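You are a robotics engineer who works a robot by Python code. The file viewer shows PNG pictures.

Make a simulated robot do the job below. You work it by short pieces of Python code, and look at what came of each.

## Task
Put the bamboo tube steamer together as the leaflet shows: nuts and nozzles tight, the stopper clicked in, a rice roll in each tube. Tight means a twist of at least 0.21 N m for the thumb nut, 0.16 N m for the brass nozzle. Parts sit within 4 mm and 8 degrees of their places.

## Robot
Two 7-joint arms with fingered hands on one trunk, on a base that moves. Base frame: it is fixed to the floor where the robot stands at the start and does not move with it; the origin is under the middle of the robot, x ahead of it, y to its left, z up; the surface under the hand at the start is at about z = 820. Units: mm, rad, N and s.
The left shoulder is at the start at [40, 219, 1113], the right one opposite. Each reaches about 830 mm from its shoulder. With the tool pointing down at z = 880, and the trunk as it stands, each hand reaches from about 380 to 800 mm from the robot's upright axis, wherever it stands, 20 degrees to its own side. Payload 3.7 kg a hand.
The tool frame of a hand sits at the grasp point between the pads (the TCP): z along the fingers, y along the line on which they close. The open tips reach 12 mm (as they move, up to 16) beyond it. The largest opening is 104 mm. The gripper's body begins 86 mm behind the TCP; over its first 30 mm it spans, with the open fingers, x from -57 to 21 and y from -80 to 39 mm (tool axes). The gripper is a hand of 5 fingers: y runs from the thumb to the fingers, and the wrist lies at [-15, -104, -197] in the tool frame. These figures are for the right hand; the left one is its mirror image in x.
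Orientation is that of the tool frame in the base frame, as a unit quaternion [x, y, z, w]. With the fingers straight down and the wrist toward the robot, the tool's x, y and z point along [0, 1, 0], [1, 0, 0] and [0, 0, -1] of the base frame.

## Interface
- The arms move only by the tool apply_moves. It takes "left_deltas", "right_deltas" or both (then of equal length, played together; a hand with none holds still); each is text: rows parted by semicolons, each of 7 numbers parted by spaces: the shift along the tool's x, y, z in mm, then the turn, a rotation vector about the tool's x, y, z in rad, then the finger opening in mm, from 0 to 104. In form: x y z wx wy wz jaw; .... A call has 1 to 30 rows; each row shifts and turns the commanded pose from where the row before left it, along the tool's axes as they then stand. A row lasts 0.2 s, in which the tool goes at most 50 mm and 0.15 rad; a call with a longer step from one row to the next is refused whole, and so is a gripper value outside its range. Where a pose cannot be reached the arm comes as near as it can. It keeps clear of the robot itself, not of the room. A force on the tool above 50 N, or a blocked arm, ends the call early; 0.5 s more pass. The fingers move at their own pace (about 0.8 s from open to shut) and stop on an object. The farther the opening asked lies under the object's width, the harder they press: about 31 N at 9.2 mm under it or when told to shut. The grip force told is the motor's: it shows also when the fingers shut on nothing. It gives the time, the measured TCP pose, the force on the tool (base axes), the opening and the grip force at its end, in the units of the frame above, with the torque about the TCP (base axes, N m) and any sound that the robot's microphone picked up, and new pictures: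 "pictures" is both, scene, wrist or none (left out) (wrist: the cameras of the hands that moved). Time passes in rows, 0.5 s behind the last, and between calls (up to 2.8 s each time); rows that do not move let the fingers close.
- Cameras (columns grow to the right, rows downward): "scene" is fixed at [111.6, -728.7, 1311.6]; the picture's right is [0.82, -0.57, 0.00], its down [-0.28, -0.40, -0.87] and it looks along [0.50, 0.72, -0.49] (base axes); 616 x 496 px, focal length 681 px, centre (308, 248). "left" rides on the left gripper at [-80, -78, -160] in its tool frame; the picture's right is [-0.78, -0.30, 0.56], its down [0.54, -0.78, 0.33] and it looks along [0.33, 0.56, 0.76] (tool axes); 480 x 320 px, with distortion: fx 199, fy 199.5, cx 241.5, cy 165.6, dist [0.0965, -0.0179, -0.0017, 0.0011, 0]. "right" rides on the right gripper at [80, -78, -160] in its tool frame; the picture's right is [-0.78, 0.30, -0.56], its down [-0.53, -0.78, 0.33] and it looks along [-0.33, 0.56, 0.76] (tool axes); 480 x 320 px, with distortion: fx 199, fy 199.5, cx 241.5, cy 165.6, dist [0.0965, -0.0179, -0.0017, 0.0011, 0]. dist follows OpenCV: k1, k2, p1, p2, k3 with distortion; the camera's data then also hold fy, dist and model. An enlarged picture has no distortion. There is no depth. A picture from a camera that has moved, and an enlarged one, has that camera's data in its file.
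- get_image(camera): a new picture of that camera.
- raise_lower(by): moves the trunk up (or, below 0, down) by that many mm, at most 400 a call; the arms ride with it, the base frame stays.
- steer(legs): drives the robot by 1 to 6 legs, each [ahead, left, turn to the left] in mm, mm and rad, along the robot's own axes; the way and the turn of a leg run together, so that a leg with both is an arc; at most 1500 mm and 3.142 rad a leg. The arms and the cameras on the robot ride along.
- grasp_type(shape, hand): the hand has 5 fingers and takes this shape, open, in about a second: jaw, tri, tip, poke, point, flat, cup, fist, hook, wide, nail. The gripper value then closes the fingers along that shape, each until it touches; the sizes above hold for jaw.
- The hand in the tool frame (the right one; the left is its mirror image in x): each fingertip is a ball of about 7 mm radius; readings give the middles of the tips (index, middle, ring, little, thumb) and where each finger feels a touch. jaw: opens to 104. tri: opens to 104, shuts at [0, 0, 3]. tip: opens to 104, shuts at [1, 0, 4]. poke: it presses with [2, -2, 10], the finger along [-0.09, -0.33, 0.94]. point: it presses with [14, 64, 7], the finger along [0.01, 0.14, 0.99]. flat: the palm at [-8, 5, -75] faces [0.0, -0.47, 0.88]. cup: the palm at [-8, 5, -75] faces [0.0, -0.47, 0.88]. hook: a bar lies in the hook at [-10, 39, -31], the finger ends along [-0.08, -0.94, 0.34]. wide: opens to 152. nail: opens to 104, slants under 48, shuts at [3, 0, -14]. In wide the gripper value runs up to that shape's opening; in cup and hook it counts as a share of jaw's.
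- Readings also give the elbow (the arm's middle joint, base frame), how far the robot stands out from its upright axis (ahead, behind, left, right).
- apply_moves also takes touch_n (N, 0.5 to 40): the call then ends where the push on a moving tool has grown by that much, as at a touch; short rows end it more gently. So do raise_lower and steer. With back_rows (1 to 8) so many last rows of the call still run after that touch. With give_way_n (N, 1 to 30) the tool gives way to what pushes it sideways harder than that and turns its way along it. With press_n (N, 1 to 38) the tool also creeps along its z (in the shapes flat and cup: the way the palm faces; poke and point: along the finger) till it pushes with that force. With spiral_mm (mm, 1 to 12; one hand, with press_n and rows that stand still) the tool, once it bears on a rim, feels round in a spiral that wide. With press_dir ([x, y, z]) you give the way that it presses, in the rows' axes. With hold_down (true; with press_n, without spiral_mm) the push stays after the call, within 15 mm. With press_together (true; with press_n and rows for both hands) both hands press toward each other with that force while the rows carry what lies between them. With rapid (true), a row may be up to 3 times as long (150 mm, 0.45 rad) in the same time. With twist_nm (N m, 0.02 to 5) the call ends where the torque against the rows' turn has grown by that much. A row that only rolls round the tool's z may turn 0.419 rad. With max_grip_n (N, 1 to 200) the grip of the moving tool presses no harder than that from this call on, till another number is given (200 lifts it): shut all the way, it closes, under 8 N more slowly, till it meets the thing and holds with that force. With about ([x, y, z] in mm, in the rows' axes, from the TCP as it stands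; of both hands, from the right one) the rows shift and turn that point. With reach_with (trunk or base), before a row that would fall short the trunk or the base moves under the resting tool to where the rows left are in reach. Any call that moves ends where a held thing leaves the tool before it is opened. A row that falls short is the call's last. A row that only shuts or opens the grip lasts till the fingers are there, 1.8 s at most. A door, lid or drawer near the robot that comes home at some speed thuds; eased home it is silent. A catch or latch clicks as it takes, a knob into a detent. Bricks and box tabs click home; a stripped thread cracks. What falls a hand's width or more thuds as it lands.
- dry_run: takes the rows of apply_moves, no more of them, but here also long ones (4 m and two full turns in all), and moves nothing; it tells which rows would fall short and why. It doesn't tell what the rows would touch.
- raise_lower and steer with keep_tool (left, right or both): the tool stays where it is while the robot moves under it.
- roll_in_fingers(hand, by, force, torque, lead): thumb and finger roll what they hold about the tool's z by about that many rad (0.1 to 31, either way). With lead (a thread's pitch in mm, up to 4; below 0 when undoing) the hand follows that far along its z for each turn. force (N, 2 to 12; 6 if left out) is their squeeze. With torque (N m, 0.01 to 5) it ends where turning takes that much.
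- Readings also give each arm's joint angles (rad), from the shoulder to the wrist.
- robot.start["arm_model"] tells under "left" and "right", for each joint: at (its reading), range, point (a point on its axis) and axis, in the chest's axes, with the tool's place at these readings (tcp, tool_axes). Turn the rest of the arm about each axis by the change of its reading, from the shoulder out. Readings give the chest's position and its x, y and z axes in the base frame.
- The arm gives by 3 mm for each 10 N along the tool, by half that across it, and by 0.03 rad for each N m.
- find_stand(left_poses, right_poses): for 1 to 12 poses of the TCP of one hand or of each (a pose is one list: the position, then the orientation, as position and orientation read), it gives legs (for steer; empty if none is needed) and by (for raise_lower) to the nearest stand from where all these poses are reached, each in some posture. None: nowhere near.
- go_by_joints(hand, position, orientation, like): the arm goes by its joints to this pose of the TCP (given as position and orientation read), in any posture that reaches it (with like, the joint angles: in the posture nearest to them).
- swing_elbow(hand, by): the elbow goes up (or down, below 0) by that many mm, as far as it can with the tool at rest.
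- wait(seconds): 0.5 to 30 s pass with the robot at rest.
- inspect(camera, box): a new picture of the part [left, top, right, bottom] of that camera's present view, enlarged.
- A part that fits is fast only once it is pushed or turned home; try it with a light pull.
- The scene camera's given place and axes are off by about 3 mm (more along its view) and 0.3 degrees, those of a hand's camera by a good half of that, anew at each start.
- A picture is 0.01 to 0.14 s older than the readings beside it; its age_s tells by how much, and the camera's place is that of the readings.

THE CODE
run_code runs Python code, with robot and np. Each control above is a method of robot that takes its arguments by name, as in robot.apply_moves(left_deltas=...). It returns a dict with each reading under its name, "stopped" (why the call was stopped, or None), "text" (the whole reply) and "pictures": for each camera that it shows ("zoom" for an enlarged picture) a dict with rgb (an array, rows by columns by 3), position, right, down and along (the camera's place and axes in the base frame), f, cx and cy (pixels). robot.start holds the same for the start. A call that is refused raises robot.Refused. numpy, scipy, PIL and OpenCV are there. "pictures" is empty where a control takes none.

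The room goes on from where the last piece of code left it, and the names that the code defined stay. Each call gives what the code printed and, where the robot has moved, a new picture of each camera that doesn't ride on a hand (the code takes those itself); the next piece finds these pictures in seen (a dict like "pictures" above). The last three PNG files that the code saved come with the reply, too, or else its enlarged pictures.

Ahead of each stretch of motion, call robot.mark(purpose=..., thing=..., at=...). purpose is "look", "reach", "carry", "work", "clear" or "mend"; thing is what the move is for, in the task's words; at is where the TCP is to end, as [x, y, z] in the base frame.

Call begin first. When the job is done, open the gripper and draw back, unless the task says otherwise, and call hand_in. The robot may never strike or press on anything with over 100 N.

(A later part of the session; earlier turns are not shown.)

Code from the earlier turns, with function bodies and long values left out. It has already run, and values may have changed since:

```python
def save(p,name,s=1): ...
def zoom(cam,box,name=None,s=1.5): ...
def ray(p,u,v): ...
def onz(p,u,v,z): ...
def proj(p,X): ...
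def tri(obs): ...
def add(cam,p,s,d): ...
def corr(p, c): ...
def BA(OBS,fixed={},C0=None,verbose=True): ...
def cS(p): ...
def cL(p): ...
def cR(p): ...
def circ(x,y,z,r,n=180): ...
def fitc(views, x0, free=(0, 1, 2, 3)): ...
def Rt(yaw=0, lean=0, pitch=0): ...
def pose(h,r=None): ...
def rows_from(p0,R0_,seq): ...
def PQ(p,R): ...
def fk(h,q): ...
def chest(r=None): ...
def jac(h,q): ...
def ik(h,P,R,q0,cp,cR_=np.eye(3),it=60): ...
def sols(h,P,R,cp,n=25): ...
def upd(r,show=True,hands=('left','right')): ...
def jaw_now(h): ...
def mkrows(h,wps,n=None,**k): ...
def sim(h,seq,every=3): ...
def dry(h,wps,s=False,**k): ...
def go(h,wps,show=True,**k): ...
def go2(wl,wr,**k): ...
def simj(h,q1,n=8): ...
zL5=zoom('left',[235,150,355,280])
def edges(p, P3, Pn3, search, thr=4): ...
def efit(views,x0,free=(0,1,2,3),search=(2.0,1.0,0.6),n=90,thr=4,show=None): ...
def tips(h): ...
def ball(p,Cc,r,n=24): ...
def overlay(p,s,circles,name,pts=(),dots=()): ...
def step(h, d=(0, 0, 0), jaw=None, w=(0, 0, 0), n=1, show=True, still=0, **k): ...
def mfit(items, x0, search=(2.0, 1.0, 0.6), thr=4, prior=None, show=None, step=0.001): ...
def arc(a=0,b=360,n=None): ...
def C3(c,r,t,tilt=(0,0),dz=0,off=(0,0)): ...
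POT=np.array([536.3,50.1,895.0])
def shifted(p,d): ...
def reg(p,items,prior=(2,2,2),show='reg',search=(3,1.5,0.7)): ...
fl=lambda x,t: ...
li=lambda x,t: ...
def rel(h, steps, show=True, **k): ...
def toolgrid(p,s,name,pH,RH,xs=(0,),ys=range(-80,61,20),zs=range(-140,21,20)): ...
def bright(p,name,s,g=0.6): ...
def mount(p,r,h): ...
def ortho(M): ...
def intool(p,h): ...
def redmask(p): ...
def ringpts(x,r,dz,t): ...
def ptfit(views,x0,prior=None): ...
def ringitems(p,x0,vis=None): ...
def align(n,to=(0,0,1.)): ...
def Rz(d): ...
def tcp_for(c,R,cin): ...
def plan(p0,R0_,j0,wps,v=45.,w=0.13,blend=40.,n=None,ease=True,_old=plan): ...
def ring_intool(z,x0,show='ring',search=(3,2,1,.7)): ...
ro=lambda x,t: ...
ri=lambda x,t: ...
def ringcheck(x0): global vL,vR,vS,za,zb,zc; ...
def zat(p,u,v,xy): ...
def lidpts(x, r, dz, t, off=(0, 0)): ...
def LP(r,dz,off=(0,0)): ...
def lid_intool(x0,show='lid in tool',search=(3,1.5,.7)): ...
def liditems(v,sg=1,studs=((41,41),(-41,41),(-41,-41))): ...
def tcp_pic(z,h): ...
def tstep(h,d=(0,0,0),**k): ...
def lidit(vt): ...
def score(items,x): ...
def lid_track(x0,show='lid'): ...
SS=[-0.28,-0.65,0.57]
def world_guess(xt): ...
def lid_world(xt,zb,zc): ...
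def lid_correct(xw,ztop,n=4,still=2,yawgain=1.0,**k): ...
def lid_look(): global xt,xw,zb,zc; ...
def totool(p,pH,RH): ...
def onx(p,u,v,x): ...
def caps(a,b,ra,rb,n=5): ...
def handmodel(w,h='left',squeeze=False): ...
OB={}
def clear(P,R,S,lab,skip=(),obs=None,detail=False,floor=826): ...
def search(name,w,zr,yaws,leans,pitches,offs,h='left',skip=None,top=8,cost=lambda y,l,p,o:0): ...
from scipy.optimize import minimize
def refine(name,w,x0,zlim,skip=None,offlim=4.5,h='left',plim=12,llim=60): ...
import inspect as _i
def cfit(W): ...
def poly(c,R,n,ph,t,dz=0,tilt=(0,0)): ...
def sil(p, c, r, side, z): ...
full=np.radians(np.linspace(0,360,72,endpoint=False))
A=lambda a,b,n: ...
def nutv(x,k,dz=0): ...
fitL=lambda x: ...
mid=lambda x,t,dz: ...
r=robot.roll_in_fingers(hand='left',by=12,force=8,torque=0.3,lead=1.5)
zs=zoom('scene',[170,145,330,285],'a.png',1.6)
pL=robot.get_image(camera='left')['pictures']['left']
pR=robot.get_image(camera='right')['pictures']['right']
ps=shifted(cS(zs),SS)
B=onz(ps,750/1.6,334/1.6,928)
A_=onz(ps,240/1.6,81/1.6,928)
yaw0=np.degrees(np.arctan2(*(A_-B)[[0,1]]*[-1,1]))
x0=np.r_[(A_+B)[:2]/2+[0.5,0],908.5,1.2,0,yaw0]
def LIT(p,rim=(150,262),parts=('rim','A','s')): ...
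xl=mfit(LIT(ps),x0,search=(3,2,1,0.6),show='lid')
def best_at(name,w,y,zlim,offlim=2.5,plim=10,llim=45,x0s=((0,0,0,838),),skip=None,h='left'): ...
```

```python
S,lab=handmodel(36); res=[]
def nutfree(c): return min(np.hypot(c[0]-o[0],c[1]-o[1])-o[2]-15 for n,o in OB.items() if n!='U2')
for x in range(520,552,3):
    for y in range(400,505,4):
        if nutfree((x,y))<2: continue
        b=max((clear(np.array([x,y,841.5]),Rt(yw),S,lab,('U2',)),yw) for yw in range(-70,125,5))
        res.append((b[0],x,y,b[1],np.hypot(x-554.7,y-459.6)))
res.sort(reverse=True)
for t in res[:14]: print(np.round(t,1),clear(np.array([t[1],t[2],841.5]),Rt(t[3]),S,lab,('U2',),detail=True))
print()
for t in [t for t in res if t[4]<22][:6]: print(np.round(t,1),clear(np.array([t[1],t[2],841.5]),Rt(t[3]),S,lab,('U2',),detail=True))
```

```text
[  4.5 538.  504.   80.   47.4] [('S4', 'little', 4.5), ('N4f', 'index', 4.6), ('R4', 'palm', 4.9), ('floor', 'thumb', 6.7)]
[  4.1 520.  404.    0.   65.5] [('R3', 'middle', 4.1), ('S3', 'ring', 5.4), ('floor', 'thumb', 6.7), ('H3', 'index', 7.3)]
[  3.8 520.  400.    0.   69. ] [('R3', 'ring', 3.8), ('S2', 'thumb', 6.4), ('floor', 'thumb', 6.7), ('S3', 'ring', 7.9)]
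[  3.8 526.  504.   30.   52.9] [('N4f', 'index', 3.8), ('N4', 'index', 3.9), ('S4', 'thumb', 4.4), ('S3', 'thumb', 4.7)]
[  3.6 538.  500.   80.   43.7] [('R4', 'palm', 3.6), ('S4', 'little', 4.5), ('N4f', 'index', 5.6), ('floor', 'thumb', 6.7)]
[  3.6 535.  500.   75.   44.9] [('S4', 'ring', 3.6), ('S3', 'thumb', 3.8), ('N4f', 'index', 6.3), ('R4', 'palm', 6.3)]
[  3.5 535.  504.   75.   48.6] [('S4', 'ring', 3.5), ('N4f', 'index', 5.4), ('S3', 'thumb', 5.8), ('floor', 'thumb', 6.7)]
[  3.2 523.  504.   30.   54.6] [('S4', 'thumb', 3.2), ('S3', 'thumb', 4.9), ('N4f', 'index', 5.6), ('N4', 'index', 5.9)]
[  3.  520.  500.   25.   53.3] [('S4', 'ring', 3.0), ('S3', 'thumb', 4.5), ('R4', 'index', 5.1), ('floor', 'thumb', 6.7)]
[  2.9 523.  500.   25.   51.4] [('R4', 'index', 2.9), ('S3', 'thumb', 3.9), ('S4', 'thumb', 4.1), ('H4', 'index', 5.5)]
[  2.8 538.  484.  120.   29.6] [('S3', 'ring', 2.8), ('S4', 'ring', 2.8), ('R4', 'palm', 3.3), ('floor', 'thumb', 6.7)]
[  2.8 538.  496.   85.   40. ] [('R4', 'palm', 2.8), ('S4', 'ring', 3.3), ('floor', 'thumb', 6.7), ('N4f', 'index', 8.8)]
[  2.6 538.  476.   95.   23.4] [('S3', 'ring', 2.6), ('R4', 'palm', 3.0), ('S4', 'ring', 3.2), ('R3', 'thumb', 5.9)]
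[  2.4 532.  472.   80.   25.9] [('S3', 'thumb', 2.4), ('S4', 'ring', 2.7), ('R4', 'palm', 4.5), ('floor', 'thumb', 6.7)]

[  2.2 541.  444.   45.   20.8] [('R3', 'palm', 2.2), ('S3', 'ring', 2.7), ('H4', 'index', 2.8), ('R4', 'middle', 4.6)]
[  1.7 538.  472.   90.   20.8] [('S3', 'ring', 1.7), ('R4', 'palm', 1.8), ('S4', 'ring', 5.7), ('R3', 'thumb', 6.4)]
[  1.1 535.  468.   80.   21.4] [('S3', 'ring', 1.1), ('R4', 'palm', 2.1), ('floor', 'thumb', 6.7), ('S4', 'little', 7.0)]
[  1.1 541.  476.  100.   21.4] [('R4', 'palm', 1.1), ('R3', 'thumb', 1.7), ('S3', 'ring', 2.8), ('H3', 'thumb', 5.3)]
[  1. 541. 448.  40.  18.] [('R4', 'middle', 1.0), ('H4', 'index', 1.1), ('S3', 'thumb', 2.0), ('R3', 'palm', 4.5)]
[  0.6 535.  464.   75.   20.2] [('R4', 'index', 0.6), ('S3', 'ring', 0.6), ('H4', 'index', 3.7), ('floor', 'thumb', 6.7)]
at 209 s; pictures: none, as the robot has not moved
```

```python
U2=np.array(OB['U2'][:2]); OB0=dict(OB)
for a in (0,10,20,28):
    for L in (12,17,22):
        c=U2-L*np.array([np.cos(np.radians(a)),np.sin(np.radians(a))]); OB['U2']=(*c,15,843)
        print('a',a,'L',L,'free %.1f'%nutfree(c))
        for y0 in (45,85): refine('U2',34,[y0,0,0,0,838.5],(835,840),offlim=0.5,plim=5,llim=30)
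OB['U2']=OB0['U2']
```

```text
a 0 L 12 free 11.3
U2 [ 35.4  11.4  -4.5   0.4 838.3] [542.6 459.3 841.5] [('S3', 'thumb', -4.9), ('H4', 'index', -4.9), ('R4', 'middle', -4.8), ('R3', 'palm', -4.8)]
U2 [ 88.5  -0.6   0.    0.4 840. ] [542.2 459.7 843.3] [('S3', 'ring', 1.1), ('R4', 'index', 1.1), ('R3', 'thumb', 1.1), ('H4', 'index', 4.1)]
a 0 L 17 free 6.4
U2 [ 39.8  13.6  -5.   -0.5 838.1] [538.3 458.5 841.3] [('S3', 'thumb', -5.5), ('H4', 'index', -5.5), ('R3', 'palm', -5.5), ('R4', 'middle', -1.3)]
U2 [ 88.    1.9  -0.   -0.2 840. ] [538.  459.6 843.3] [('S3', 'ring', 1.8), ('R4', 'index', 1.8), ('R3', 'thumb', 1.8), ('H4', 'index', 7.7)]
a 0 L 22 free 1.5
U2 [ 76.4   1.9   0.1   0.5 839.9] [532.3 459.7 843.2] [('S3', 'ring', 2.0), ('R4', 'index', 2.0), ('H4', 'index', 6.5), ('floor', 'thumb', 8.5)]
U2 [ 81.9   3.3  -0.1   0.1 840. ] [532.7 459.6 843.3] [('S3', 'ring', 2.4), ('R4', 'index', 2.4), ('R3', 'thumb', 8.1), ('floor', 'thumb', 8.4)]
a 10 L 12 free 11.1
U2 [ 35.    9.5  -3.5   0.5 838.7] [542.7 457.4 841.9] [('S3', 'thumb', -4.1), ('R4', 'middle', -4.1), ('R3', 'palm', -3.7), ('H4', 'index', -3.3)]
U2 [ 88.   -0.9  -0.4  -0.3 839.9] [543.1 457.5 843.2] [('S3', 'ring', 0.7), ('R4', 'index', 0.7), ('R3', 'thumb', 0.7), ('H4', 'index', 3.0)]
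a 10 L 17 free 6.1
U2 [ 39.4  10.6  -2.2  -0.5 838.9] [538.6 455.7 842.2] [('S3', 'thumb', -3.8), ('H4', 'index', -3.8), ('R3', 'palm', -3.8), ('R4', 'middle', -1.1)]
U2 [ 85.8   1.7  -0.   -0.1 840. ] [538.1 456.7 843.3] [('R4', 'index', 1.3), ('S3', 'ring', 1.3), ('R3', 'thumb', 3.0), ('H4', 'index', 6.3)]
a 10 L 22 free 1.1
U2 [ 70.1   5.7  -5.    0.5 838.1] [532.8 455.6 841.4] [('R4', 'index', 1.6), ('S3', 'ring', 1.6), ('H4', 'index', 3.1), ('floor', 'thumb', 4.4)]
U2 [ 83.5   6.1  -2.3   0.5 839.1] [532.9 455.7 842.4] [('S3', 'ring', 2.2), ('R4', 'index', 2.2), ('R3', 'thumb', 3.4), ('floor', 'thumb', 6.6)]
a 20 L 12 free 9.3
U2 [ 38.4   6.9  -5.   -0.5 838.1] [543.7 454.7 841.4] [('R4', 'middle', -2.4), ('R3', 'palm', -2.4), ('H4', 'index', -2.3), ('S3', 'thumb', -0.5)]
U2 [ 87.6  -1.1  -0.3  -0.4 839.9] [543.8 455.5 843.2] [('R4', 'index', 0.5), ('S3', 'ring', 0.5), ('R3', 'thumb', 0.5), ('H4', 'index', 2.3)]
a 20 L 17 free 6.6
U2 [ 40.8   7.5  -5.   -0.5 838. ] [539.1 452.9 841.3] [('S3', 'thumb', -1.4), ('H4', 'index', -1.4), ('R3', 'palm', -1.4), ('R4', 'middle', 1.9)]
U2 [ 86.6   2.3  -0.    0.  840. ] [538.8 453.8 843.3] [('S3', 'ring', 1.3), ('R4', 'index', 1.3), ('R3', 'thumb', 1.3), ('H4', 'index', 6.2)]
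a 20 L 22 free 1.8
U2 [ 56.1   2.1  -5.    0.5 837.6] [533.5 452.1 840.9] [('S3', 'ring', -0.0), ('H4', 'index', -0.0), ('R4', 'index', 0.2), ('floor', 'thumb', 3.9)]
U2 [ 78.9   6.   -1.6   0.5 839.4] [533.8 452.1 842.7] [('R4', 'index', 2.3), ('S3', 'ring', 2.3), ('R3', 'palm', 3.3), ('H4', 'index', 6.4)]
a 28 L 12 free 7.7
U2 [ 35.5   5.7  -5.    0.3 837.7] [543.9 453.8 841. ] [('R4', 'middle', -1.7), ('S3', 'thumb', -1.7), ('R3', 'palm', -1.6), ('H4', 'index', -0.3)]
U2 [ 87.1  -0.7  -0.    0.5 840. ] [543.6 454.  843.3] [('S3', 'ring', 0.5), ('R4', 'index', 0.5), ('R3', 'thumb', 0.6), ('H4', 'index', 2.4)]
a 28 L 17 free 7.4
U2 [ 39.5   5.   -2.   -0.5 839.2] [540.1 451.  842.5] [('H4', 'index', 0.0), ('S3', 'thumb', 0.0), ('R3', 'palm', 0.0), ('R4', 'middle', 0.9)]
U2 [ 84.1   3.   -1.1   0.5 839.6] [539.3 451.6 842.9] [('S3', 'ring', 1.3), ('R4', 'index', 1.3), ('R3', 'thumb', 1.8), ('H4', 'index', 4.7)]
a 28 L 22 free 3.1
U2 [ 47.3   5.5  -5.   -0.3 838.1] [535.6 448.7 841.4] [('H4', 'index', 1.7), ('S3', 'thumb', 1.7), ('R3', 'palm', 1.7), ('floor', 'thumb', 4.4)]
U2 [ 76.6   5.7  -1.    0.5 839.6] [535.1 449.3 842.9] [('S3', 'ring', 2.4), ('R4', 'index', 2.4), ('R3', 'palm', 2.4), ('H4', 'index', 5.0)]
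at 209 s; pictures: none, as the robot has not moved
```

```python
def land(a,wmax,x0,dist=24,zb=838.5,yawfix=None):
    ballp=np.r_[U2+dist*np.array([np.cos(np.radians(a)),np.sin(np.radians(a))]),zb]
    def mk(x):
        R=Rt(x[0] if yawfix is None else yawfix,x[1],x[2]); w=float(np.clip(x[3],0,wmax)); return ballp-R.apply([0,w/2+7,3.5]),R,w
    def f(x):
        P,R,w=mk(x); S,lab=handmodel(w); S=S[1:]; lab=lab[1:]
        S=S[np.linalg.norm(S[:,:3]-[0,w/2+7,3.5],axis=1)>9]
        return -min(clear(P+[0,0,dz],R,S,lab[:len(S)]) for dz in(0,8,16))+0.02*abs(x[2])+0.02*abs(x[1])
    s=minimize(f,np.array(x0,float),method='Nelder-Mead',options=dict(initial_simplex=np.array(x0,float)+np.r_[np.zeros((1,4)),np.diag([8,8,8,-8])],maxfev=400))
    P,R,w=mk(s.x); S,lab=handmodel(w); print(a,s.x.round(1),w,P.round(1),round(-s.fun,1),clear(P,R,S,lab,detail=True)); return P,R,w
print(Rt(0,0,20).apply([0,0,1]),Rt(0,20,0).apply([0,0,1]))
for a in (15,25):
    for wm in (44,60):
        for x0 in ((30,0,-20,wm),(30,0,20,wm),(10,0,-30,wm),(45,0,-15,wm)): land(a,wm,x0)
pp=cL(zL5); print(proj(pp,[*U2,843]))
save(zL5,'a.png',2)
```

```text
[-0.34  0.   -0.94] [ 0.    0.34 -0.94]
15 [37.1 -2.3 -7.4 45.6] 44.0 [554.6 448.2 838.2] -0.6 [('R4', 'middle', -0.4), ('R3', 'palm', -0.4), ('floor', 'thumb', -0.4), ('U2', 'index', 2.2)]
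15 [32.2  8.4 18.1 44. ] 43.99994382973263 [556.4 450.2 850.7] -11.3 [('R4', 'ring', -10.8), ('T3', 'index', -10.8), ('R3', 'thumb', -10.5), ('U2', 'index', 2.2)]
15 [36.4 -2.1 -7.4 55. ] 44.0 [554.4 448.5 838.2] -0.6 [('R4', 'middle', -0.4), ('R3', 'palm', -0.4), ('floor', 'thumb', -0.4), ('U2', 'index', 2.2)]
15 [52.5 -8.7 -6.7 50. ] 44.0 [560.1 442.7 838.6] 0.1 [('S3', 'little', 0.4), ('R3', 'palm', 0.4), ('R4', 'middle', 0.4), ('floor', 'thumb', 0.4)]
15 [43.6 -7.2 -2.9 71.5] 60.0 [550.8 440.4 840.1] 3.3 [('U2', 'index', 2.2), ('floor', 'thumb', 3.5), ('R4', 'middle', 3.5), ('H4', 'index', 3.5)]
15 [14.4  8.9 11.2 34.3] 34.30569200633714 [555.9 458.9 846.5] -9.0 [('R4', 'ring', -8.6), ('T3', 'index', -5.5), ('R3', 'palm', -2.2), ('U2', 'index', 2.2)]
15 [43.6 -7.2 -2.9 65.1] 60.0 [550.8 440.4 840.1] 3.3 [('U2', 'index', 2.2), ('H4', 'index', 3.5), ('R4', 'middle', 3.5), ('floor', 'thumb', 3.5)]
15 [43.6 -7.2 -2.9 60. ] 60.0 [550.8 440.4 840.1] 3.3 [('U2', 'index', 2.2), ('H4', 'index', 3.5), ('floor', 'thumb', 3.5), ('R4', 'middle', 3.5)]
25 [32.3  3.2 -9.  44.2] 44.0 [551.7 454.2 837.4] -2.3 [('R4', 'middle', -2.1), ('floor', 'thumb', -2.1), ('R3', 'palm', -2.1), ('S3', 'thumb', -0.1)]
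25 [15.6 -6.8 27.  34. ] 34.01309165919241 [556.9 466.  852.4] -7.2 [('R4', 'ring', -6.5), ('T4', 'ring', -6.3), ('T3', 'palm', -1.3), ('U2', 'index', 2.2)]
25 [53.3 -5.7 -8.4 53.9] 44.0 [559.1 446.3 837.8] -1.6 [('R4', 'middle', -1.3), ('floor', 'thumb', -1.3), ('R3', 'palm', -1.3), ('H4', 'index', -1.3)]
25 [53.3 -5.7 -8.4 48.4] 44.0 [559.1 446.3 837.8] -1.6 [('H4', 'index', -1.3), ('floor', 'thumb', -1.3), ('R4', 'middle', -1.3), ('R3', 'palm', -1.3)]
25 [39.  -1.5 -4.5 63.2] 60.0 [547.5 446.4 839.1] 1.2 [('R4', 'middle', 1.3), ('H4', 'index', 1.3), ('floor', 'thumb', 1.3), ('R3', 'palm', 1.3)]
25 [13.1 -6.8 24.8 31.8] 31.77248567545994 [557.3 466.9 851.2] -7.2 [('R4', 'middle', -6.5), ('T4', 'ring', -5.7), ('T3', 'palm', -2.3), ('U2', 'index', 2.2)]
25 [ -5.1   1.6 -10.4  62.8] 60.0 [539.6 473.2 835.3] -6.6 [('R4', 'ring', -6.3), ('floor', 'thumb', -6.3), ('S3', 'thumb', -6.3), ('U2', 'index', 2.2)]
25 [39.  -1.5 -4.5 62. ] 60.0 [547.5 446.4 839.1] 1.2 [('R3', 'palm', 1.3), ('R4', 'middle', 1.3), ('H4', 'index', 1.3), ('floor', 'thumb', 1.3)]
[[239.13 177.07]]
at 209 s; pictures: a.png
```

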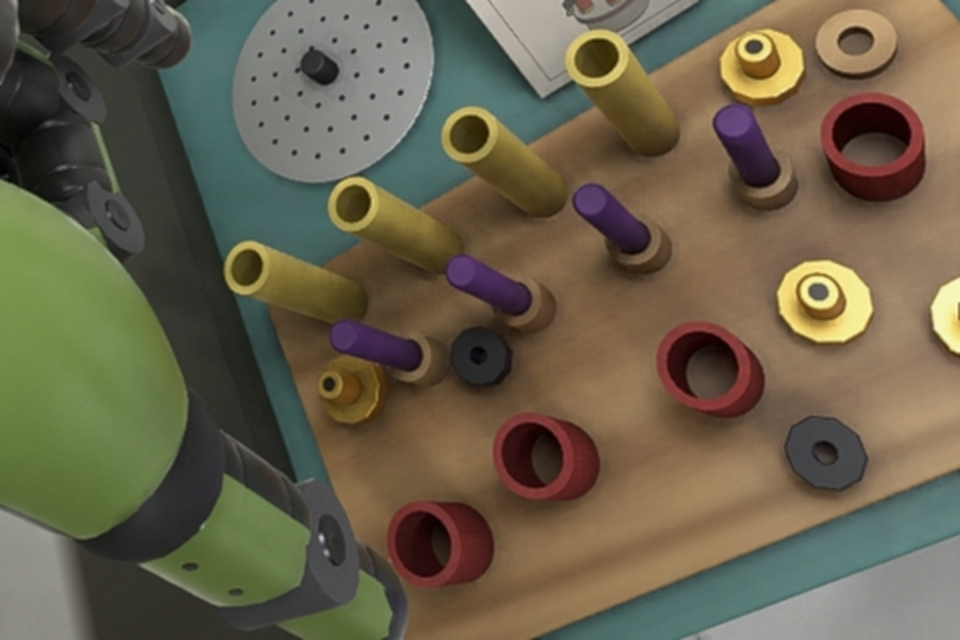

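```python
for a,wm in ((22,68),(27,68),(22,76),(27,76),(30,80)):
    P,R,w=land(a,wm,(42,-3,-2,wm))
p,R=pose('left')
wl=[(p+[0,0,50],None,40,20),((530,150,985),Rt(-15),50,40),((545,441,965),Rt(42),70),((545,441,840),Rt(42),70)]
dry('left',wl,s=True)
```

```text
22 [34.8 -1.9 -1.5 68. ] 68.0 [543.1 445.3 840.9] 2.9 [('U2', 'index', 2.2), ('R4', 'middle', 3.0), ('H4', 'index', 3.0), ('R3', 'palm', 3.0)]
27 [34.   0.6 -0.4 68.2] 68.0 [542.1 447.5 841.7] 1.6 [('R4', 'middle', 1.6), ('S3', 'thumb', 1.6), ('R3', 'palm', 1.6), ('H4', 'index', 1.6)]
22 [32.3 -1.4 -0.1 86.6] 76.0 [538.8 444.7 841.9] 3.4 [('U2', 'index', 2.2), ('S3', 'thumb', 3.4), ('H4', 'index', 3.4), ('R3', 'palm', 3.4)]
27 [32.6  1.  -1.1 74.6] 74.56796337657289 [538.7 446.6 841.1] 1.8 [('H4', 'index', 1.8), ('R3', 'palm', 1.8), ('S3', 'thumb', 1.9), ('U2', 'index', 2.2)]
30 [30.3  3.1  2.  80. ] 80.0 [535.2 447.7 843.6] 0.9 [('H4', 'index', 1.0), ('R3', 'palm', 1.0), ('S3', 'thumb', 1.0), ('U2', 'index', 2.2)]
18 rows: every row is in reach
   0 [536. -54. 939.] e0.0 elb [ 418.  297. 1027.] [ 0.87  0.39 -1.1   2.1   0.67 -1.46  0.59]
   3 [533.  41. 978.] e0.0 elb [ 392.  365. 1047.] [ 0.85  0.63 -0.94  2.31  0.74 -1.59  0.75]
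   6 [531. 168. 983.] e0.0 elb [ 311.  453. 1085.] [ 0.69  1.01 -0.72  2.43  0.8  -1.53  0.91]
   9 [537. 278. 976.] e0.0 elb [ 241.  497. 1145.] [ 0.5   1.32 -0.58  2.38  0.8  -1.39  1.13]
   12 [542. 387. 969.] e0.0 elb [ 205.  509. 1208.] [ 0.38  1.56 -0.55  2.22  0.82 -1.25  1.36]
   15 [545. 441. 883.] e0.0 elb [ 210.  506. 1178.] [ 0.26  1.48 -0.67  2.02  0.62 -1.13  1.53]
   17 [545. 441. 840.] e0.0 elb [ 214.  502. 1150.] [ 0.23  1.39 -0.71  1.94  0.51 -1.09  1.56]
at 209 s; pictures: scene
```

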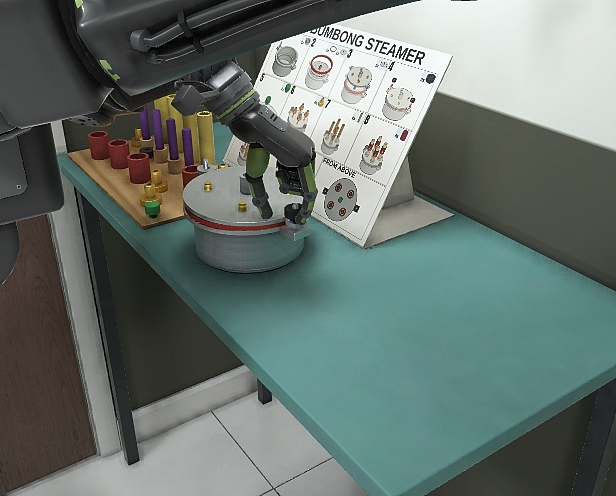

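```python
wl=[(p+[0,0,45],None,40,20),((533,150,980),Rt(-20),50,40),((541,425,965),Rt(34),72,25),((541,445.5,945),Rt(34),72,10),((541,445.5,925),Rt(34),72)]
robot.mark(purpose='reach',thing='second thumb nut',at=[541,445,841])
r=go('left',wl)
print(r['left_fingertips'])
pL=robot.get_image(camera='left')['pictures']['left']; save(pL,'c.png',2)
u,v=proj(cL(pL),[*U2,843])[0]; print(u,v)
zl=zoom('left',[int(u-70),int(v-50),int(u+70),int(v+50)],'a.png',2)
zs=zoom('scene',[80,50,215,185],'b.png',1.6)
```

```text
left p [541.1 444.4 922.6] yaw 34.1 z [-0. -0. -1.] F [1.0, -0.4, -0.4] T [0.01, -0.04, 0.0] w 75.0 g 0.0 elb [194.8, 513.9, 1228.4] q [0.305, 1.637, -0.681, 2.075, 0.754, -0.998, 1.412]
  * left joints allow a turn about the tool's z of : [0.524, -2.094]
  t 213.3 chest [144.3, -23.0, 1213.1]
[[0.5, 43.6, 3.9], [8.7, -4.0, -47.7], [24.7, -7.4, -55.3], [36.3, -7.8, -62.7], [0.1, -44.3, 2.6]]
269.0443346867826 203.91582220618216
at 213 s; pictures: scene, c.png, a.png, b.png
```

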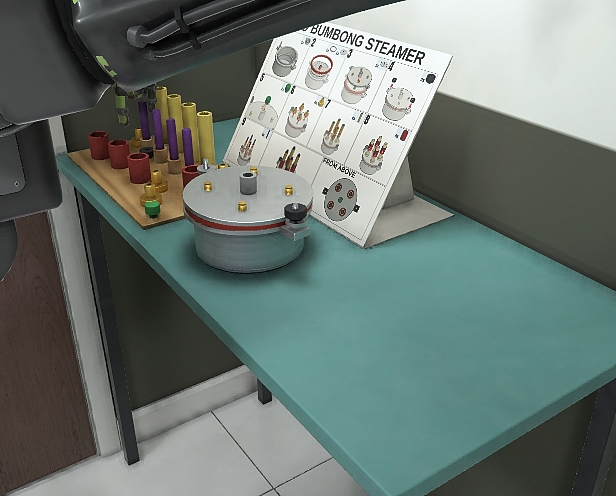

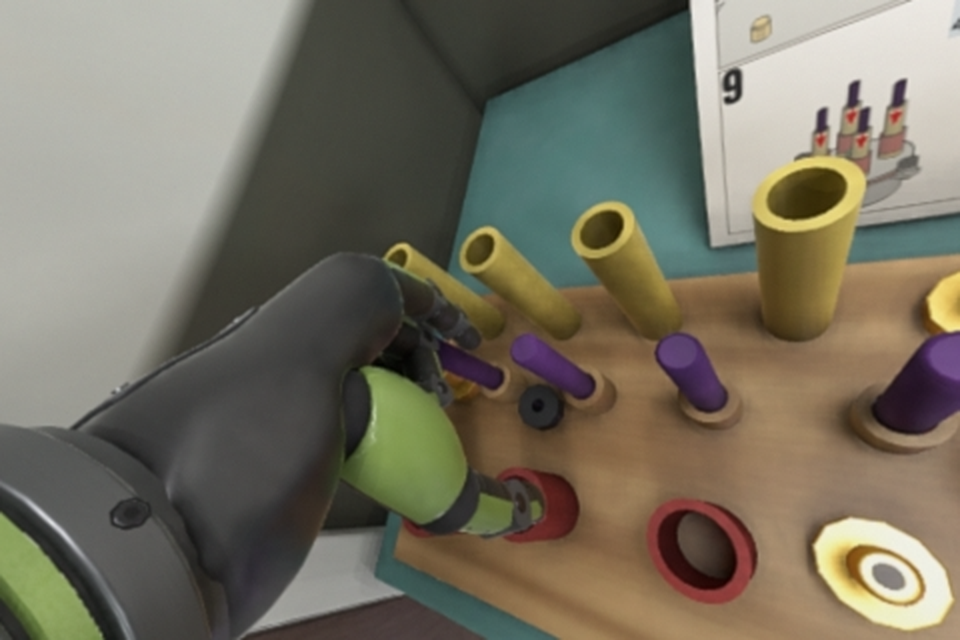

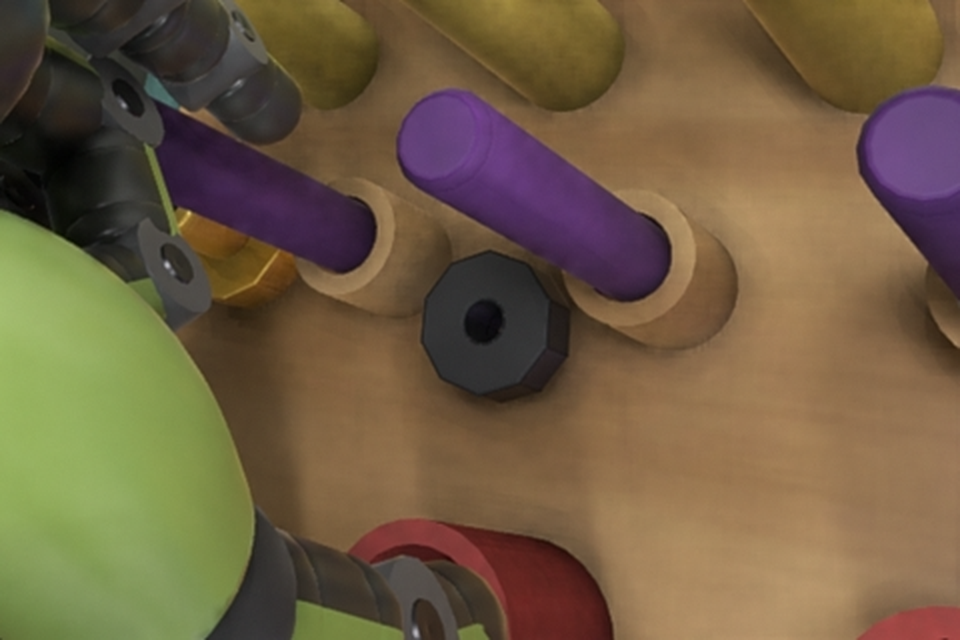

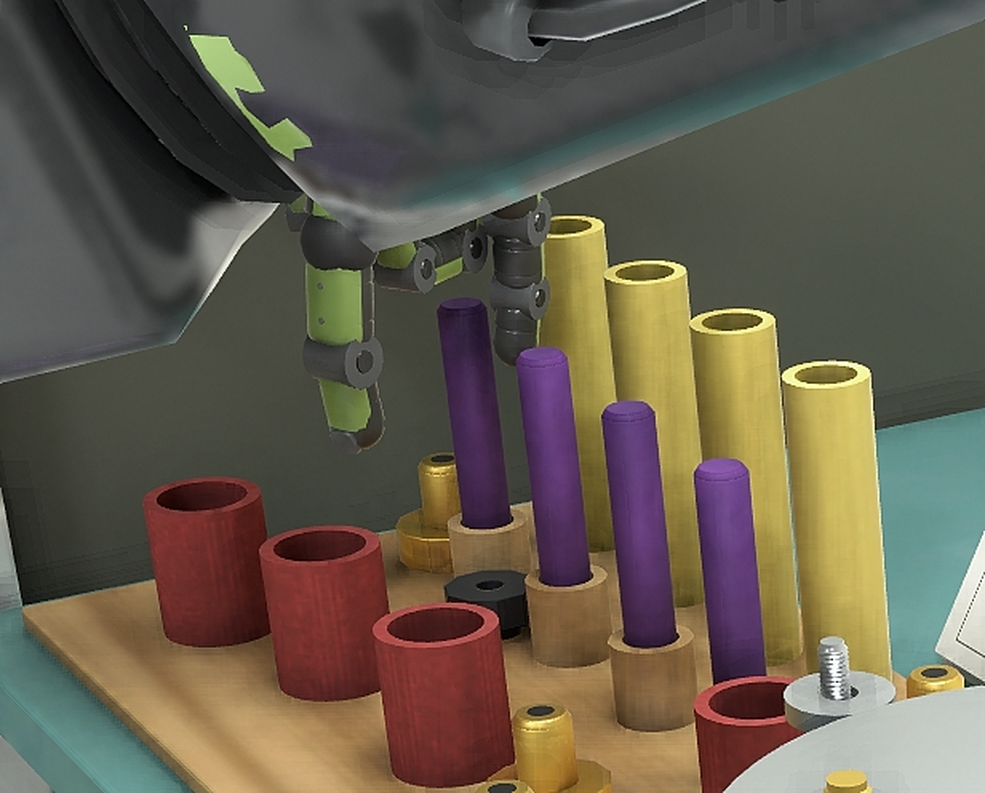

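```python
ps=shifted(cS(zs),SS); pl=cL(zl); pf=cL(pL)
G={}
for n,arc_ in (('S2',(0,360)),('S3',(0,360)),('S4',(0,360))): G[n]=efit([ps],[*OB[n][:2],872,19],free=(0,1,3),search=(2.5,1.2,.6),show=n)
for n in ('H2','H3','H4'): G[n]=efit([(ps,(150,340))],[*OB[n][:2],852,13],free=(0,1,3),search=(1.5,1,.5),show=n)
for n in ('T1','T2','T3'): G[n]=efit([ps],[*OB[n][:2],937,12],free=(0,1,3),search=(1.5,1,.5),show=n)
print('U2 scene',onz(ps,491/1.6,585/1.6,843))
for n,(u,v) in dict(R4=(462,304),R3=(541,355),R2=(628,409),R1=(720,467)).items(): print(n,onz(ps,u/1.6,v/1.6,927))
cc=lambda g:(lambda x,t:C3(g,g[3],t))
d=mfit([((lambda x:shifted(pf,x)),cc(G[n]),full) for n in ('S2','T1','T2','T3')]+[((lambda x:shifted(pl,x)),cc(G[n]),A(140,330,40)) for n in ('H3','H4')],[0,0,0.],search=(3,1.5,.8),prior=(3,3,3),show='reg')
pl=shifted(pl,d); pf=shifted(pf,d); TCPt=tcp_pic(zl,'left')+d; print('true tcp',TCPt)
print(tri([(pl,484/2,320/2),(ps,491/1.6,585/1.6)]),tri([(pl,437/2,141/2),(ps,541/1.6,355/1.6)]))
V=np.array([(488,251),(527,263),(549,301),(547,348),(519,386),(476,396),(439,374),(421,337),(425,298),(451,263)])/2
W=np.array([onz(pl,u,v,843) for u,v in V]); c,r_=cfit(W); print(c,r_,np.degrees(np.arctan2(W[:,1]-c[1],W[:,0]-c[0]))%36)
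S,lab=handmodel(73); Rl=pose('left')[1]; Wd=Rl.apply(S[:,:3])+TCPt
sel=np.isin(lab,['index','thumb','middle','ring','little'])
overlay(ps,1.6,[G[n] for n in G],'b.png',dots=[ball(ps,w_,r_,10) for w_,r_ in zip(Wd[sel][::2],S[sel,3][::2])])
overlay(pl,2,[G[n] for n in G],'a.png',dots=[ball(pl,w_,r_,16) for w_,r_ in zip(Wd[sel][::2],S[sel,3][::2])])
```

```text
S2 [501.07 365.06 872.    18.44] n [90] med 0.04 in 1.00
S3 [497.08 449.54 872.    18.43] n [86] med 0.05 in 0.97
S4 [482.39 515.1  872.    18.41] n [74] med 0.04 in 0.97
H2 [569.54 366.89 852.    13.12] n [47] med 0.04 in 1.00
H3 [569.5  430.86 852.    13.03] n [47] med 0.03 in 1.00
H4 [569.45 494.67 852.    13.03] n [47] med 0.05 in 0.91
T1 [618.42 330.53 937.    13.16] n [89] med 0.04 in 0.98
T2 [618.38 394.33 937.    13.17] n [81] med 0.05 in 0.99
T3 [618.33 458.1  937.    13.14] n [79] med 0.05 in 0.99
U2 scene [555.43 461.11 843.  ]
R4 [568.15 490.92 927.  ]
R3 [567.58 426.68 927.  ]
R2 [567.85 362.95 927.  ]
R1 [567.77 299.75 927.  ]
reg [-1.17  1.09 -1.57] [(69, 0.11), (71, 0.06), (72, 0.07), (72, 0.18), (13, 0.28), (27, 0.2)]
true tcp [540.3  446.35 920.87]
(array([555.13, 460.49, 843.26]), array([0.07, 0.07])) (array([568.03, 428.43, 926.43]), array([0.22, 0.22]))
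[554.75 460.52] 14.843895990246304 [6.47 5.53 4.37 3.63 3.52 2.68 0.17 0.34 4.42 4.68]
at 213 s; pictures: b.png, a.png
```

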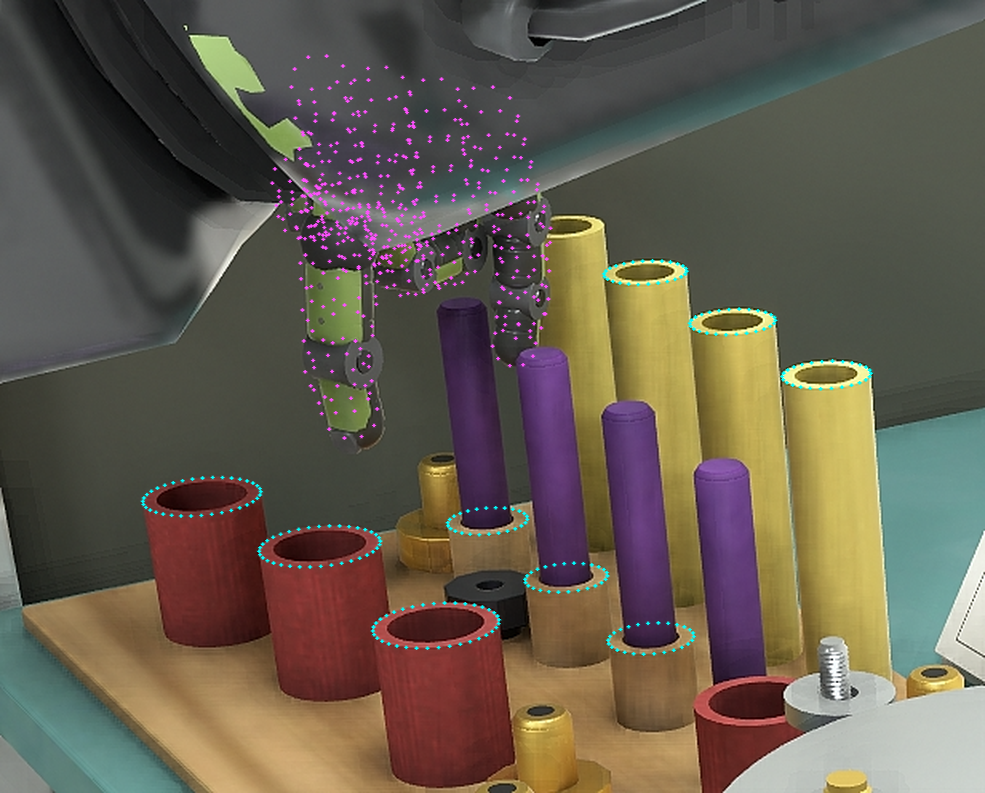

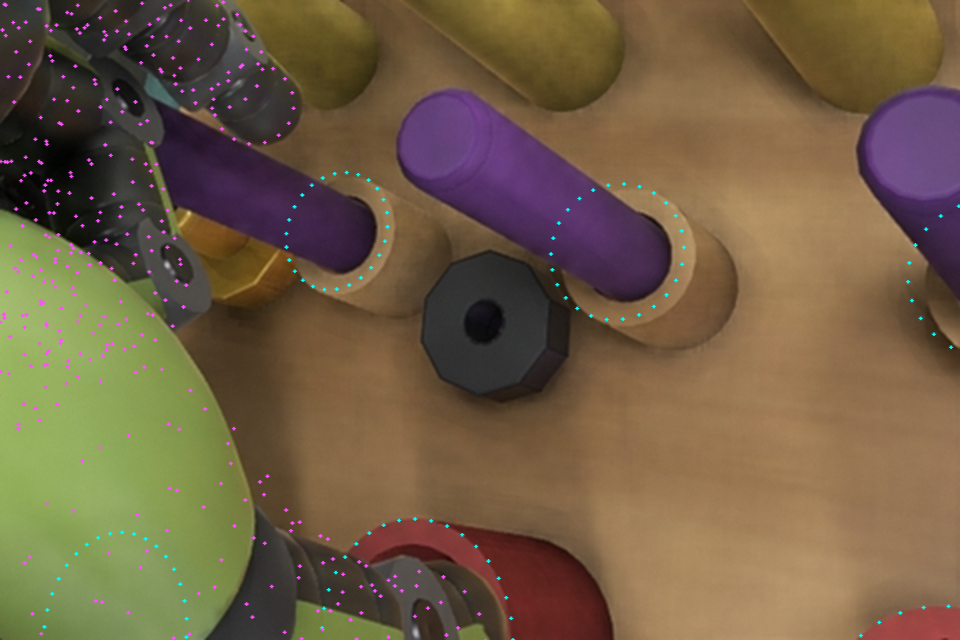

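```python
for i,y in enumerate((300.6,364.5,428.4,492.2)):
    OB['H%d'%(i+1)]=(568.3,y,13.05,853); OB['R%d'%(i+1)]=(568.2,y,7.6,926.6)
for i,y in enumerate((330.5,394.3,458.1,521.9)): OB['T%d'%(i+1)]=(618.4,y,13.15,937)
for n in('S2','S3','S4'): OB[n]=(G[n][0]+0.2,G[n][1]+0.3,18.5,872)
OB['U2']=(555.0,460.5,14.9,843); U2=np.array(OB['U2'][:2]); OB0=dict(OB)
def pushsim(path,c0,ph0,mu=0.5,rho=7,rb=6.8,ds=0.1):
    c=np.array(c0,float); ph=np.radians(ph0); Rn=14.85
    for a,b in zip(path[:-1],path[1:]):
        a=np.array(a,float); b=np.array(b,float); n=int(np.linalg.norm(b-a)/ds); v=(b-a)/n
        for i in range(n):
            f=a+v*(i+1); Vv=c+Rn*np.c_[np.cos(ph+np.arange(11)*np.pi/5),np.sin(ph+np.arange(11)*np.pi/5)]
            E=Vv[1:]-Vv[:-1]; t=np.clip(((f-Vv[:-1])*E).sum(1)/(E*E).sum(1),0,1); Q=Vv[:-1]+E*t[:,None]; dd=np.linalg.norm(Q-f,axis=1); k=dd.argmin()
            if dd[k]>rb: continue
            nn=(Q[k]-f)/dd[k]; tt=np.array([-nn[1],nn[0]]); rr=Q[k]-c; pr=np.array([-rr[1],rr[0]]); M=np.eye(2)+np.outer(pr,pr)/rho**2
            F=np.linalg.solve(M,v)
            if abs(F@tt)>mu*max(F@nn,0): F=nn+np.sign(F@tt)*mu*tt
            F=F*(rb-dd[k])/((M@F)@nn); c+=F; ph+=(pr@F)/rho**2
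    f=np.array(path[-1]); return c,np.degrees(ph),np.degrees(np.arctan2(*(f-c)[::-1]))
e=lambda a:np.array([np.cos(np.radians(a)),np.sin(np.radians(a))])
for a0 in (24,27):
  for mid in ((190,8),(185,10),(195,12),(200,12)):
    f0=U2+23.5*e(a0); f1=f0+mid[1]*e(mid[0]); f2=np.array([555.5,459.5])
    print(a0,mid,f0.round(1),'H4 %.1f'%min(np.linalg.norm(f0+(f1-f0)*t-[568.3,492.2])-19.85 for t in np.linspace(0,1,9)),[(np.round(o[0],1).tolist(),round(o[2])) for o in (pushsim([f0,f1,f2],U2,4,mu) for mu in(0.2,0.8))])
S,lab=handmodel(34)
for x in (535,538,541,544):
    print(x,[(y,)+tuple(np.round(max((clear(np.array([x,y,842]),Rt(yw),S,lab,('U2',)),yw) for yw in range(20,100,2)),1).tolist()) for y in (438,441,444,447,450,453)])
```

```text
24 (190, 8) [576.5 470.1] H4 3.4 [([536.7, 450.3], 26), ([536.7, 450.3], 26)]
24 (185, 10) [576.5 470.1] H4 2.9 [([537.0, 449.6], 28), ([537.0, 449.6], 28)]
24 (195, 12) [576.5 470.1] H4 3.7 [([536.6, 450.5], 25), ([536.6, 450.5], 25)]
24 (200, 12) [576.5 470.1] H4 3.8 [([536.3, 451.1], 24), ([536.3, 451.1], 24)]
27 (190, 8) [575.9 471.2] H4 2.2 [([537.5, 448.5], 31), ([537.5, 448.5], 31)]
27 (185, 10) [575.9 471.2] H4 1.8 [([538.0, 447.8], 34), ([538.0, 447.8], 34)]
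27 (195, 12) [575.9 471.2] H4 2.4 [([537.5, 448.7], 31), ([537.5, 448.7], 31)]
27 (200, 12) [575.9 471.2] H4 2.5 [([537.2, 449.2], 29), ([537.2, 449.2], 29)]
535 [(438, 0.8, 42.0), (441, 1.8, 38.0), (444, 2.1, 40.0), (447, 1.9, 46.0), (450, -0.0, 66.0), (453, 0.4, 68.0)]
538 [(438, 0.7, 50.0), (441, 1.7, 46.0), (444, 3.2, 42.0), (447, 2.3, 42.0), (450, -0.1, 72.0), (453, 0.2, 74.0)]
541 [(438, 0.4, 64.0), (441, 1.3, 56.0), (444, 2.2, 50.0), (447, 2.3, 40.0), (450, 0.0, 78.0), (453, 0.0, 82.0)]
544 [(438, -1.0, 82.0), (441, 0.2, 76.0), (444, 0.6, 54.0), (447, 1.0, 38.0), (450, 0.4, 84.0), (453, -0.5, 86.0)]
at 213 s; pictures: none, as the robot has not moved
```

```python
f0=U2+23.5*e(27); f1=f0+11*e(186); f2=np.array([554.7,457.7])
print([pushsim([f0,f1,f2],U2+np.array(o),4,0.5) for o in((0,0),(0.7,-0.7),(-0.7,0.7))])
def fpath(s):
    L1=np.linalg.norm(f1-f0); L2=np.linalg.norm(f2-f1); s=s*(L1+L2)
    return f0+(f1-f0)*s/L1 if s<L1 else f1+(f2-f1)*(s-L1)/L2
def sched(y0,y1,w0,w1,z=842.,lean=0,show=False):
    out=[];cl=[]
    for s in np.linspace(0,1,9):
        w=w0+(w1-w0)*s; R=Rt(y0+(y1-y0)*s,lean); P=np.r_[fpath(s),z-3.7]-R.apply([0,w/2+7.4,3.7]); S,lab=handmodel(w+0.8)
        out.append((P,R,w)); cl.append(clear(P,R,S,lab,('U2',)))
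        if show: print(P.round(1),round(w),clear(P,R,S,lab,('U2',),detail=True))
    return min(cl),out
best=sorted([(sched(y0,y1,w0,38,lean=l)[0],y0,y1,w0,l) for y0 in(32,34,36,38,40) for y1 in(38,41,44) for w0 in(72,78) for l in (-2,0,2)],reverse=True); print(np.round(best[:8],1))
_,PATH=sched(*best[0][1:4],38,lean=best[0][4],show=True)
```

```text
[(array([536.7 , 446.76]), np.float64(6.5985453613758365), np.float64(31.285558044235206)), (array([538.17, 444.65]), np.float64(13.708715498732248), np.float64(38.27319673622441)), (array([535.52, 448.99]), np.float64(-0.34012947777212044), np.float64(24.41732121579539))]
[[-1.9 32.  41.  78.   2. ]
 [-2.  34.  38.  78.   2. ]
 [-2.  32.  38.  78.   2. ]
 [-2.  32.  41.  72.   2. ]
 [-2.  34.  38.  72.   2. ]
 [-2.1 32.  44.  78.   2. ]
 [-2.1 34.  41.  78.   2. ]
 [-2.1 36.  38.  78.   2. ]]
[536.7 446.5 842. ] 78 [('R3', 'palm', 0.6), ('H4', 'index', 2.0), ('S3', 'thumb', 2.1), ('R4', 'middle', 5.8)]
[535.9 446.7 842. ] 73 [('H4', 'index', 0.4), ('S3', 'thumb', 1.3), ('R3', 'palm', 1.6), ('R4', 'index', 5.9)]
[535.1 447.1 842. ] 68 [('H4', 'index', -1.0), ('S3', 'thumb', 0.4), ('R3', 'palm', 2.6), ('R4', 'index', 4.5)]
[534.2 447.5 842. ] 63 [('H4', 'index', -1.9), ('S3', 'thumb', -0.6), ('R4', 'index', 3.5), ('R3', 'palm', 3.8)]
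[534.2 446.3 842. ] 58 [('H4', 'index', -0.6), ('S3', 'thumb', 0.3), ('R3', 'palm', 3.2), ('R4', 'index', 4.9)]
[534.4 444.7 842. ] 53 [('H4', 'index', 1.6), ('S3', 'thumb', 1.7), ('R3', 'palm', 2.1), ('R4', 'index', 6.8)]
[534.6 443.1 842. ] 48 [('R3', 'palm', 1.1), ('S3', 'ring', 3.1), ('H4', 'index', 4.0), ('floor', 'thumb', 7.2)]
[534.8 441.7 842. ] 43 [('R3', 'palm', 0.2), ('S3', 'ring', 2.6), ('H4', 'index', 6.3), ('floor', 'thumb', 7.2)]
[534.9 440.3 842. ] 38 [('R3', 'palm', -0.6), ('S3', 'ring', 2.2), ('floor', 'thumb', 7.2), ('H4', 'index', 8.7)]
at 213 s; pictures: none, as the robot has not moved
```

```python
from scipy.interpolate import RegularGridInterpolator as RGI
xs=np.arange(530,548.1,2); ys=np.arange(438,456.1,2); S34,lab34=handmodel(33)
CL=np.array([[max(clear(np.array([x,y,842]),Rt(yw,l),S34,lab34,('U2',)) for yw in range(34,58,3) for l in(-2,0,2,4)) for y in ys] for x in xs]); print(CL.round(1))
CLi=RGI((xs,ys),CL,bounds_error=False,fill_value=-10)
def build(x):
    a0,a1,L1,fx,fy,y0,ym,y1,w0,wm,l0,lm,l1=x
    f0=U2+23.3*e(a0); f1=f0+L1*e(a1); f2=np.array([fx,fy]); K=[(f0,y0,w0,l0),(f1,ym,wm,lm),(f2,y1,36,l1)]; out=[]
    for i in (0,1):
        for t in (np.linspace(0,1,4,endpoint=False) if i==0 else np.linspace(0,1,5)):
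            f,y,w,l=[np.array(a)*(1-t)+np.array(b)*t for a,b in zip(K[i],K[i+1])]; R=Rt(y,l); out.append((np.r_[f,838.5]-R.apply([0,w/2+7.4,3.7]),R,float(w)))
    return [f0,f1,f2],out
def obj(x,show=False):
    fp,out=build(x); cl=[]
    for P,R,w in out:
        S,lab=handmodel(w+0.8); cl.append(clear(P,R,S,lab,('U2',)))
        if show: print(P.round(1),round(w),clear(P,R,S,lab,('U2',),detail=True))
    c,ph,az=pushsim(fp,U2,4,0.5,ds=0.5); fin=float(CLi(c)[0])
    if show: print(c,ph,az,fin)
    return -min(min(cl),fin)+0.05*max(0,x[8]-80)+0.2*max(0,x[9]-x[8]+6)
x0=np.array([26,200,14,555,457,33,33,42,74,56,0,0,0.])
for k in range(3):
    s=minimize(obj,x0,method='Nelder-Mead',options=dict(initial_simplex=x0+np.r_[np.zeros((1,13)),np.diag([2,6,3,2,-2,-3,-4,4,-5,-6,-2,-3,-2])],maxfev=500)); x0=s.x; print(s.fun,x0.round(1))
obj(x0,True)
```

```text
[[ 0.9  1.4  1.9  1.8  1.8  1.8  0.9 -0.4 -1.8 -3.1]
 [ 0.9  1.4  1.9  2.3  2.3  2.3  0.8 -0.3 -1.4 -2.3]
 [ 0.9  1.4  1.8  2.2  2.6  1.8  0.1 -1.5 -2.8 -4.1]
 [ 1.1  1.8  2.3  2.5  2.9  1.6 -0.1 -1.5 -2.9 -4.3]
 [ 1.1  1.9  2.9  3.1  3.5  1.8  0.2 -1.6 -3.1 -4.4]
 [ 1.   2.1  2.9  3.9  3.2  1.6  0.6 -0.7 -2.7 -4.5]
 [ 0.9  1.8  2.8  3.8  2.2  1.1 -0.2 -1.6 -3.3 -4.8]
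 [-0.1  1.3  2.3  2.9  1.4  0.7 -0.5 -1.8 -3.7 -5.6]
 [-1.5 -0.1  1.1  1.9  0.3 -0.3 -1.6 -2.9 -4.4 -6.1]
 [-2.9 -1.6 -0.3  0.8 -0.3 -1.1 -2.6 -3.9 -5.2 -6.8]]
-1.4440794904120526 [ 26.6 208.9  17.  552.6 456.3  32.8  36.8  39.7  74.6  54.3   0.7   1.1   0.9]
-1.665260943243866 [ 26.3 207.3  20.3 552.5 456.4  32.7  33.1  37.3  75.   58.7   0.6   2.4   0.9]
-1.6726194593786037 [ 26.3 207.3  20.7 552.4 456.4  32.7  33.2  37.2  75.4  58.3   0.6   2.5   1. ]
[538.  446.4 842.2] 75 [('H4', 'index', 1.9), ('S3', 'thumb', 2.0), ('R3', 'palm', 2.1), ('R4', 'middle', 4.9)]
[535.2 445.1 842.2] 71 [('H4', 'index', 1.7), ('R3', 'palm', 1.9), ('S3', 'thumb', 2.2), ('R4', 'index', 7.2)]
[532.5 443.8 842.2] 67 [('R3', 'palm', 1.7), ('S3', 'thumb', 2.4), ('H4', 'index', 2.5), ('floor', 'thumb', 7.4)]
[529.7 442.5 842.2] 63 [('R3', 'palm', 1.9), ('S3', 'ring', 2.3), ('H4', 'index', 4.2), ('floor', 'thumb', 7.4)]
[527.  441.2 842.2] 58 [('S3', 'ring', 1.8), ('R3', 'palm', 2.5), ('H4', 'index', 6.8), ('floor', 'thumb', 7.4)]
[528.4 441.  842.2] 53 [('S3', 'ring', 1.7), ('R3', 'palm', 2.0), ('floor', 'thumb', 7.4), ('H4', 'index', 7.8)]
[529.7 440.9 842.2] 47 [('S3', 'ring', 1.7), ('R3', 'palm', 1.8), ('floor', 'thumb', 7.4), ('H4', 'index', 8.8)]
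[531.  440.9 842.2] 42 [('S3', 'ring', 1.7), ('R3', 'palm', 1.7), ('floor', 'thumb', 7.4), ('H4', 'index', 9.7)]
[532.2 441.  842.2] 36 [('S3', 'ring', 1.7), ('R3', 'palm', 1.8), ('floor', 'thumb', 7.4), ('H4', 'index', 10.6)]
[532.92 448.49] -2.1480592755077397 22.054944757195962 1.6760273717677499
at 213 s; pictures: none, as the robot has not moved
```

```python
f0=U2+23.4*e(26.3); R1=Rt(33.2,0.6); P1=np.r_[f0,838.5]-R1.apply([0,43.7,3.7]); S,lab=handmodel(73.4)
print(P1,clear(P1,R1,S,lab,detail=True))
d=P1-TCPt; w_=(R1*pose('left')[1].inv()).as_rotvec(); print(d,w_)
rows=[((d[0],d[1],-5),w_)]+[((0,0,-5),)]*9; rest=d[2]+50; rows+=[((0,0,rest/13),)]*13
r=rel('left',rows,touch_n=1.5)
pL=robot.get_image(camera='left')['pictures']['left']; save(pL,'c.png',2)
zl=zoom('left',[180,130,320,250],'a.png',2)
zs=zoom('scene',[90,80,200,190],'b.png',1.6)
```

```text
[539.43 446.91 842.2 ] [('S3', 'thumb', 1.5), ('U2', 'index', 1.7), ('R3', 'palm', 1.8), ('H4', 'index', 1.9)]
[ -0.87   0.55 -78.67] [ 0.01  0.   -0.01]
left p [538.5 445.9 845.8] yaw 33.0 z [-0.    0.01 -1.  ] F [-0.6, 0.6, -1.2] T [-0.01, 0.04, 0.01] w 75.0 g 0.2 elb [206.5, 508.6, 1177.7] q [0.223, 1.484, -0.754, 1.965, 0.532, -0.935, 1.473]
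  * left joints allow a turn about the tool's z of : [0.524, -2.094]
  t 218.2 chest [144.4, -22.9, 1213.1]
at 218 s; pictures: scene, c.png, a.png, b.png
```

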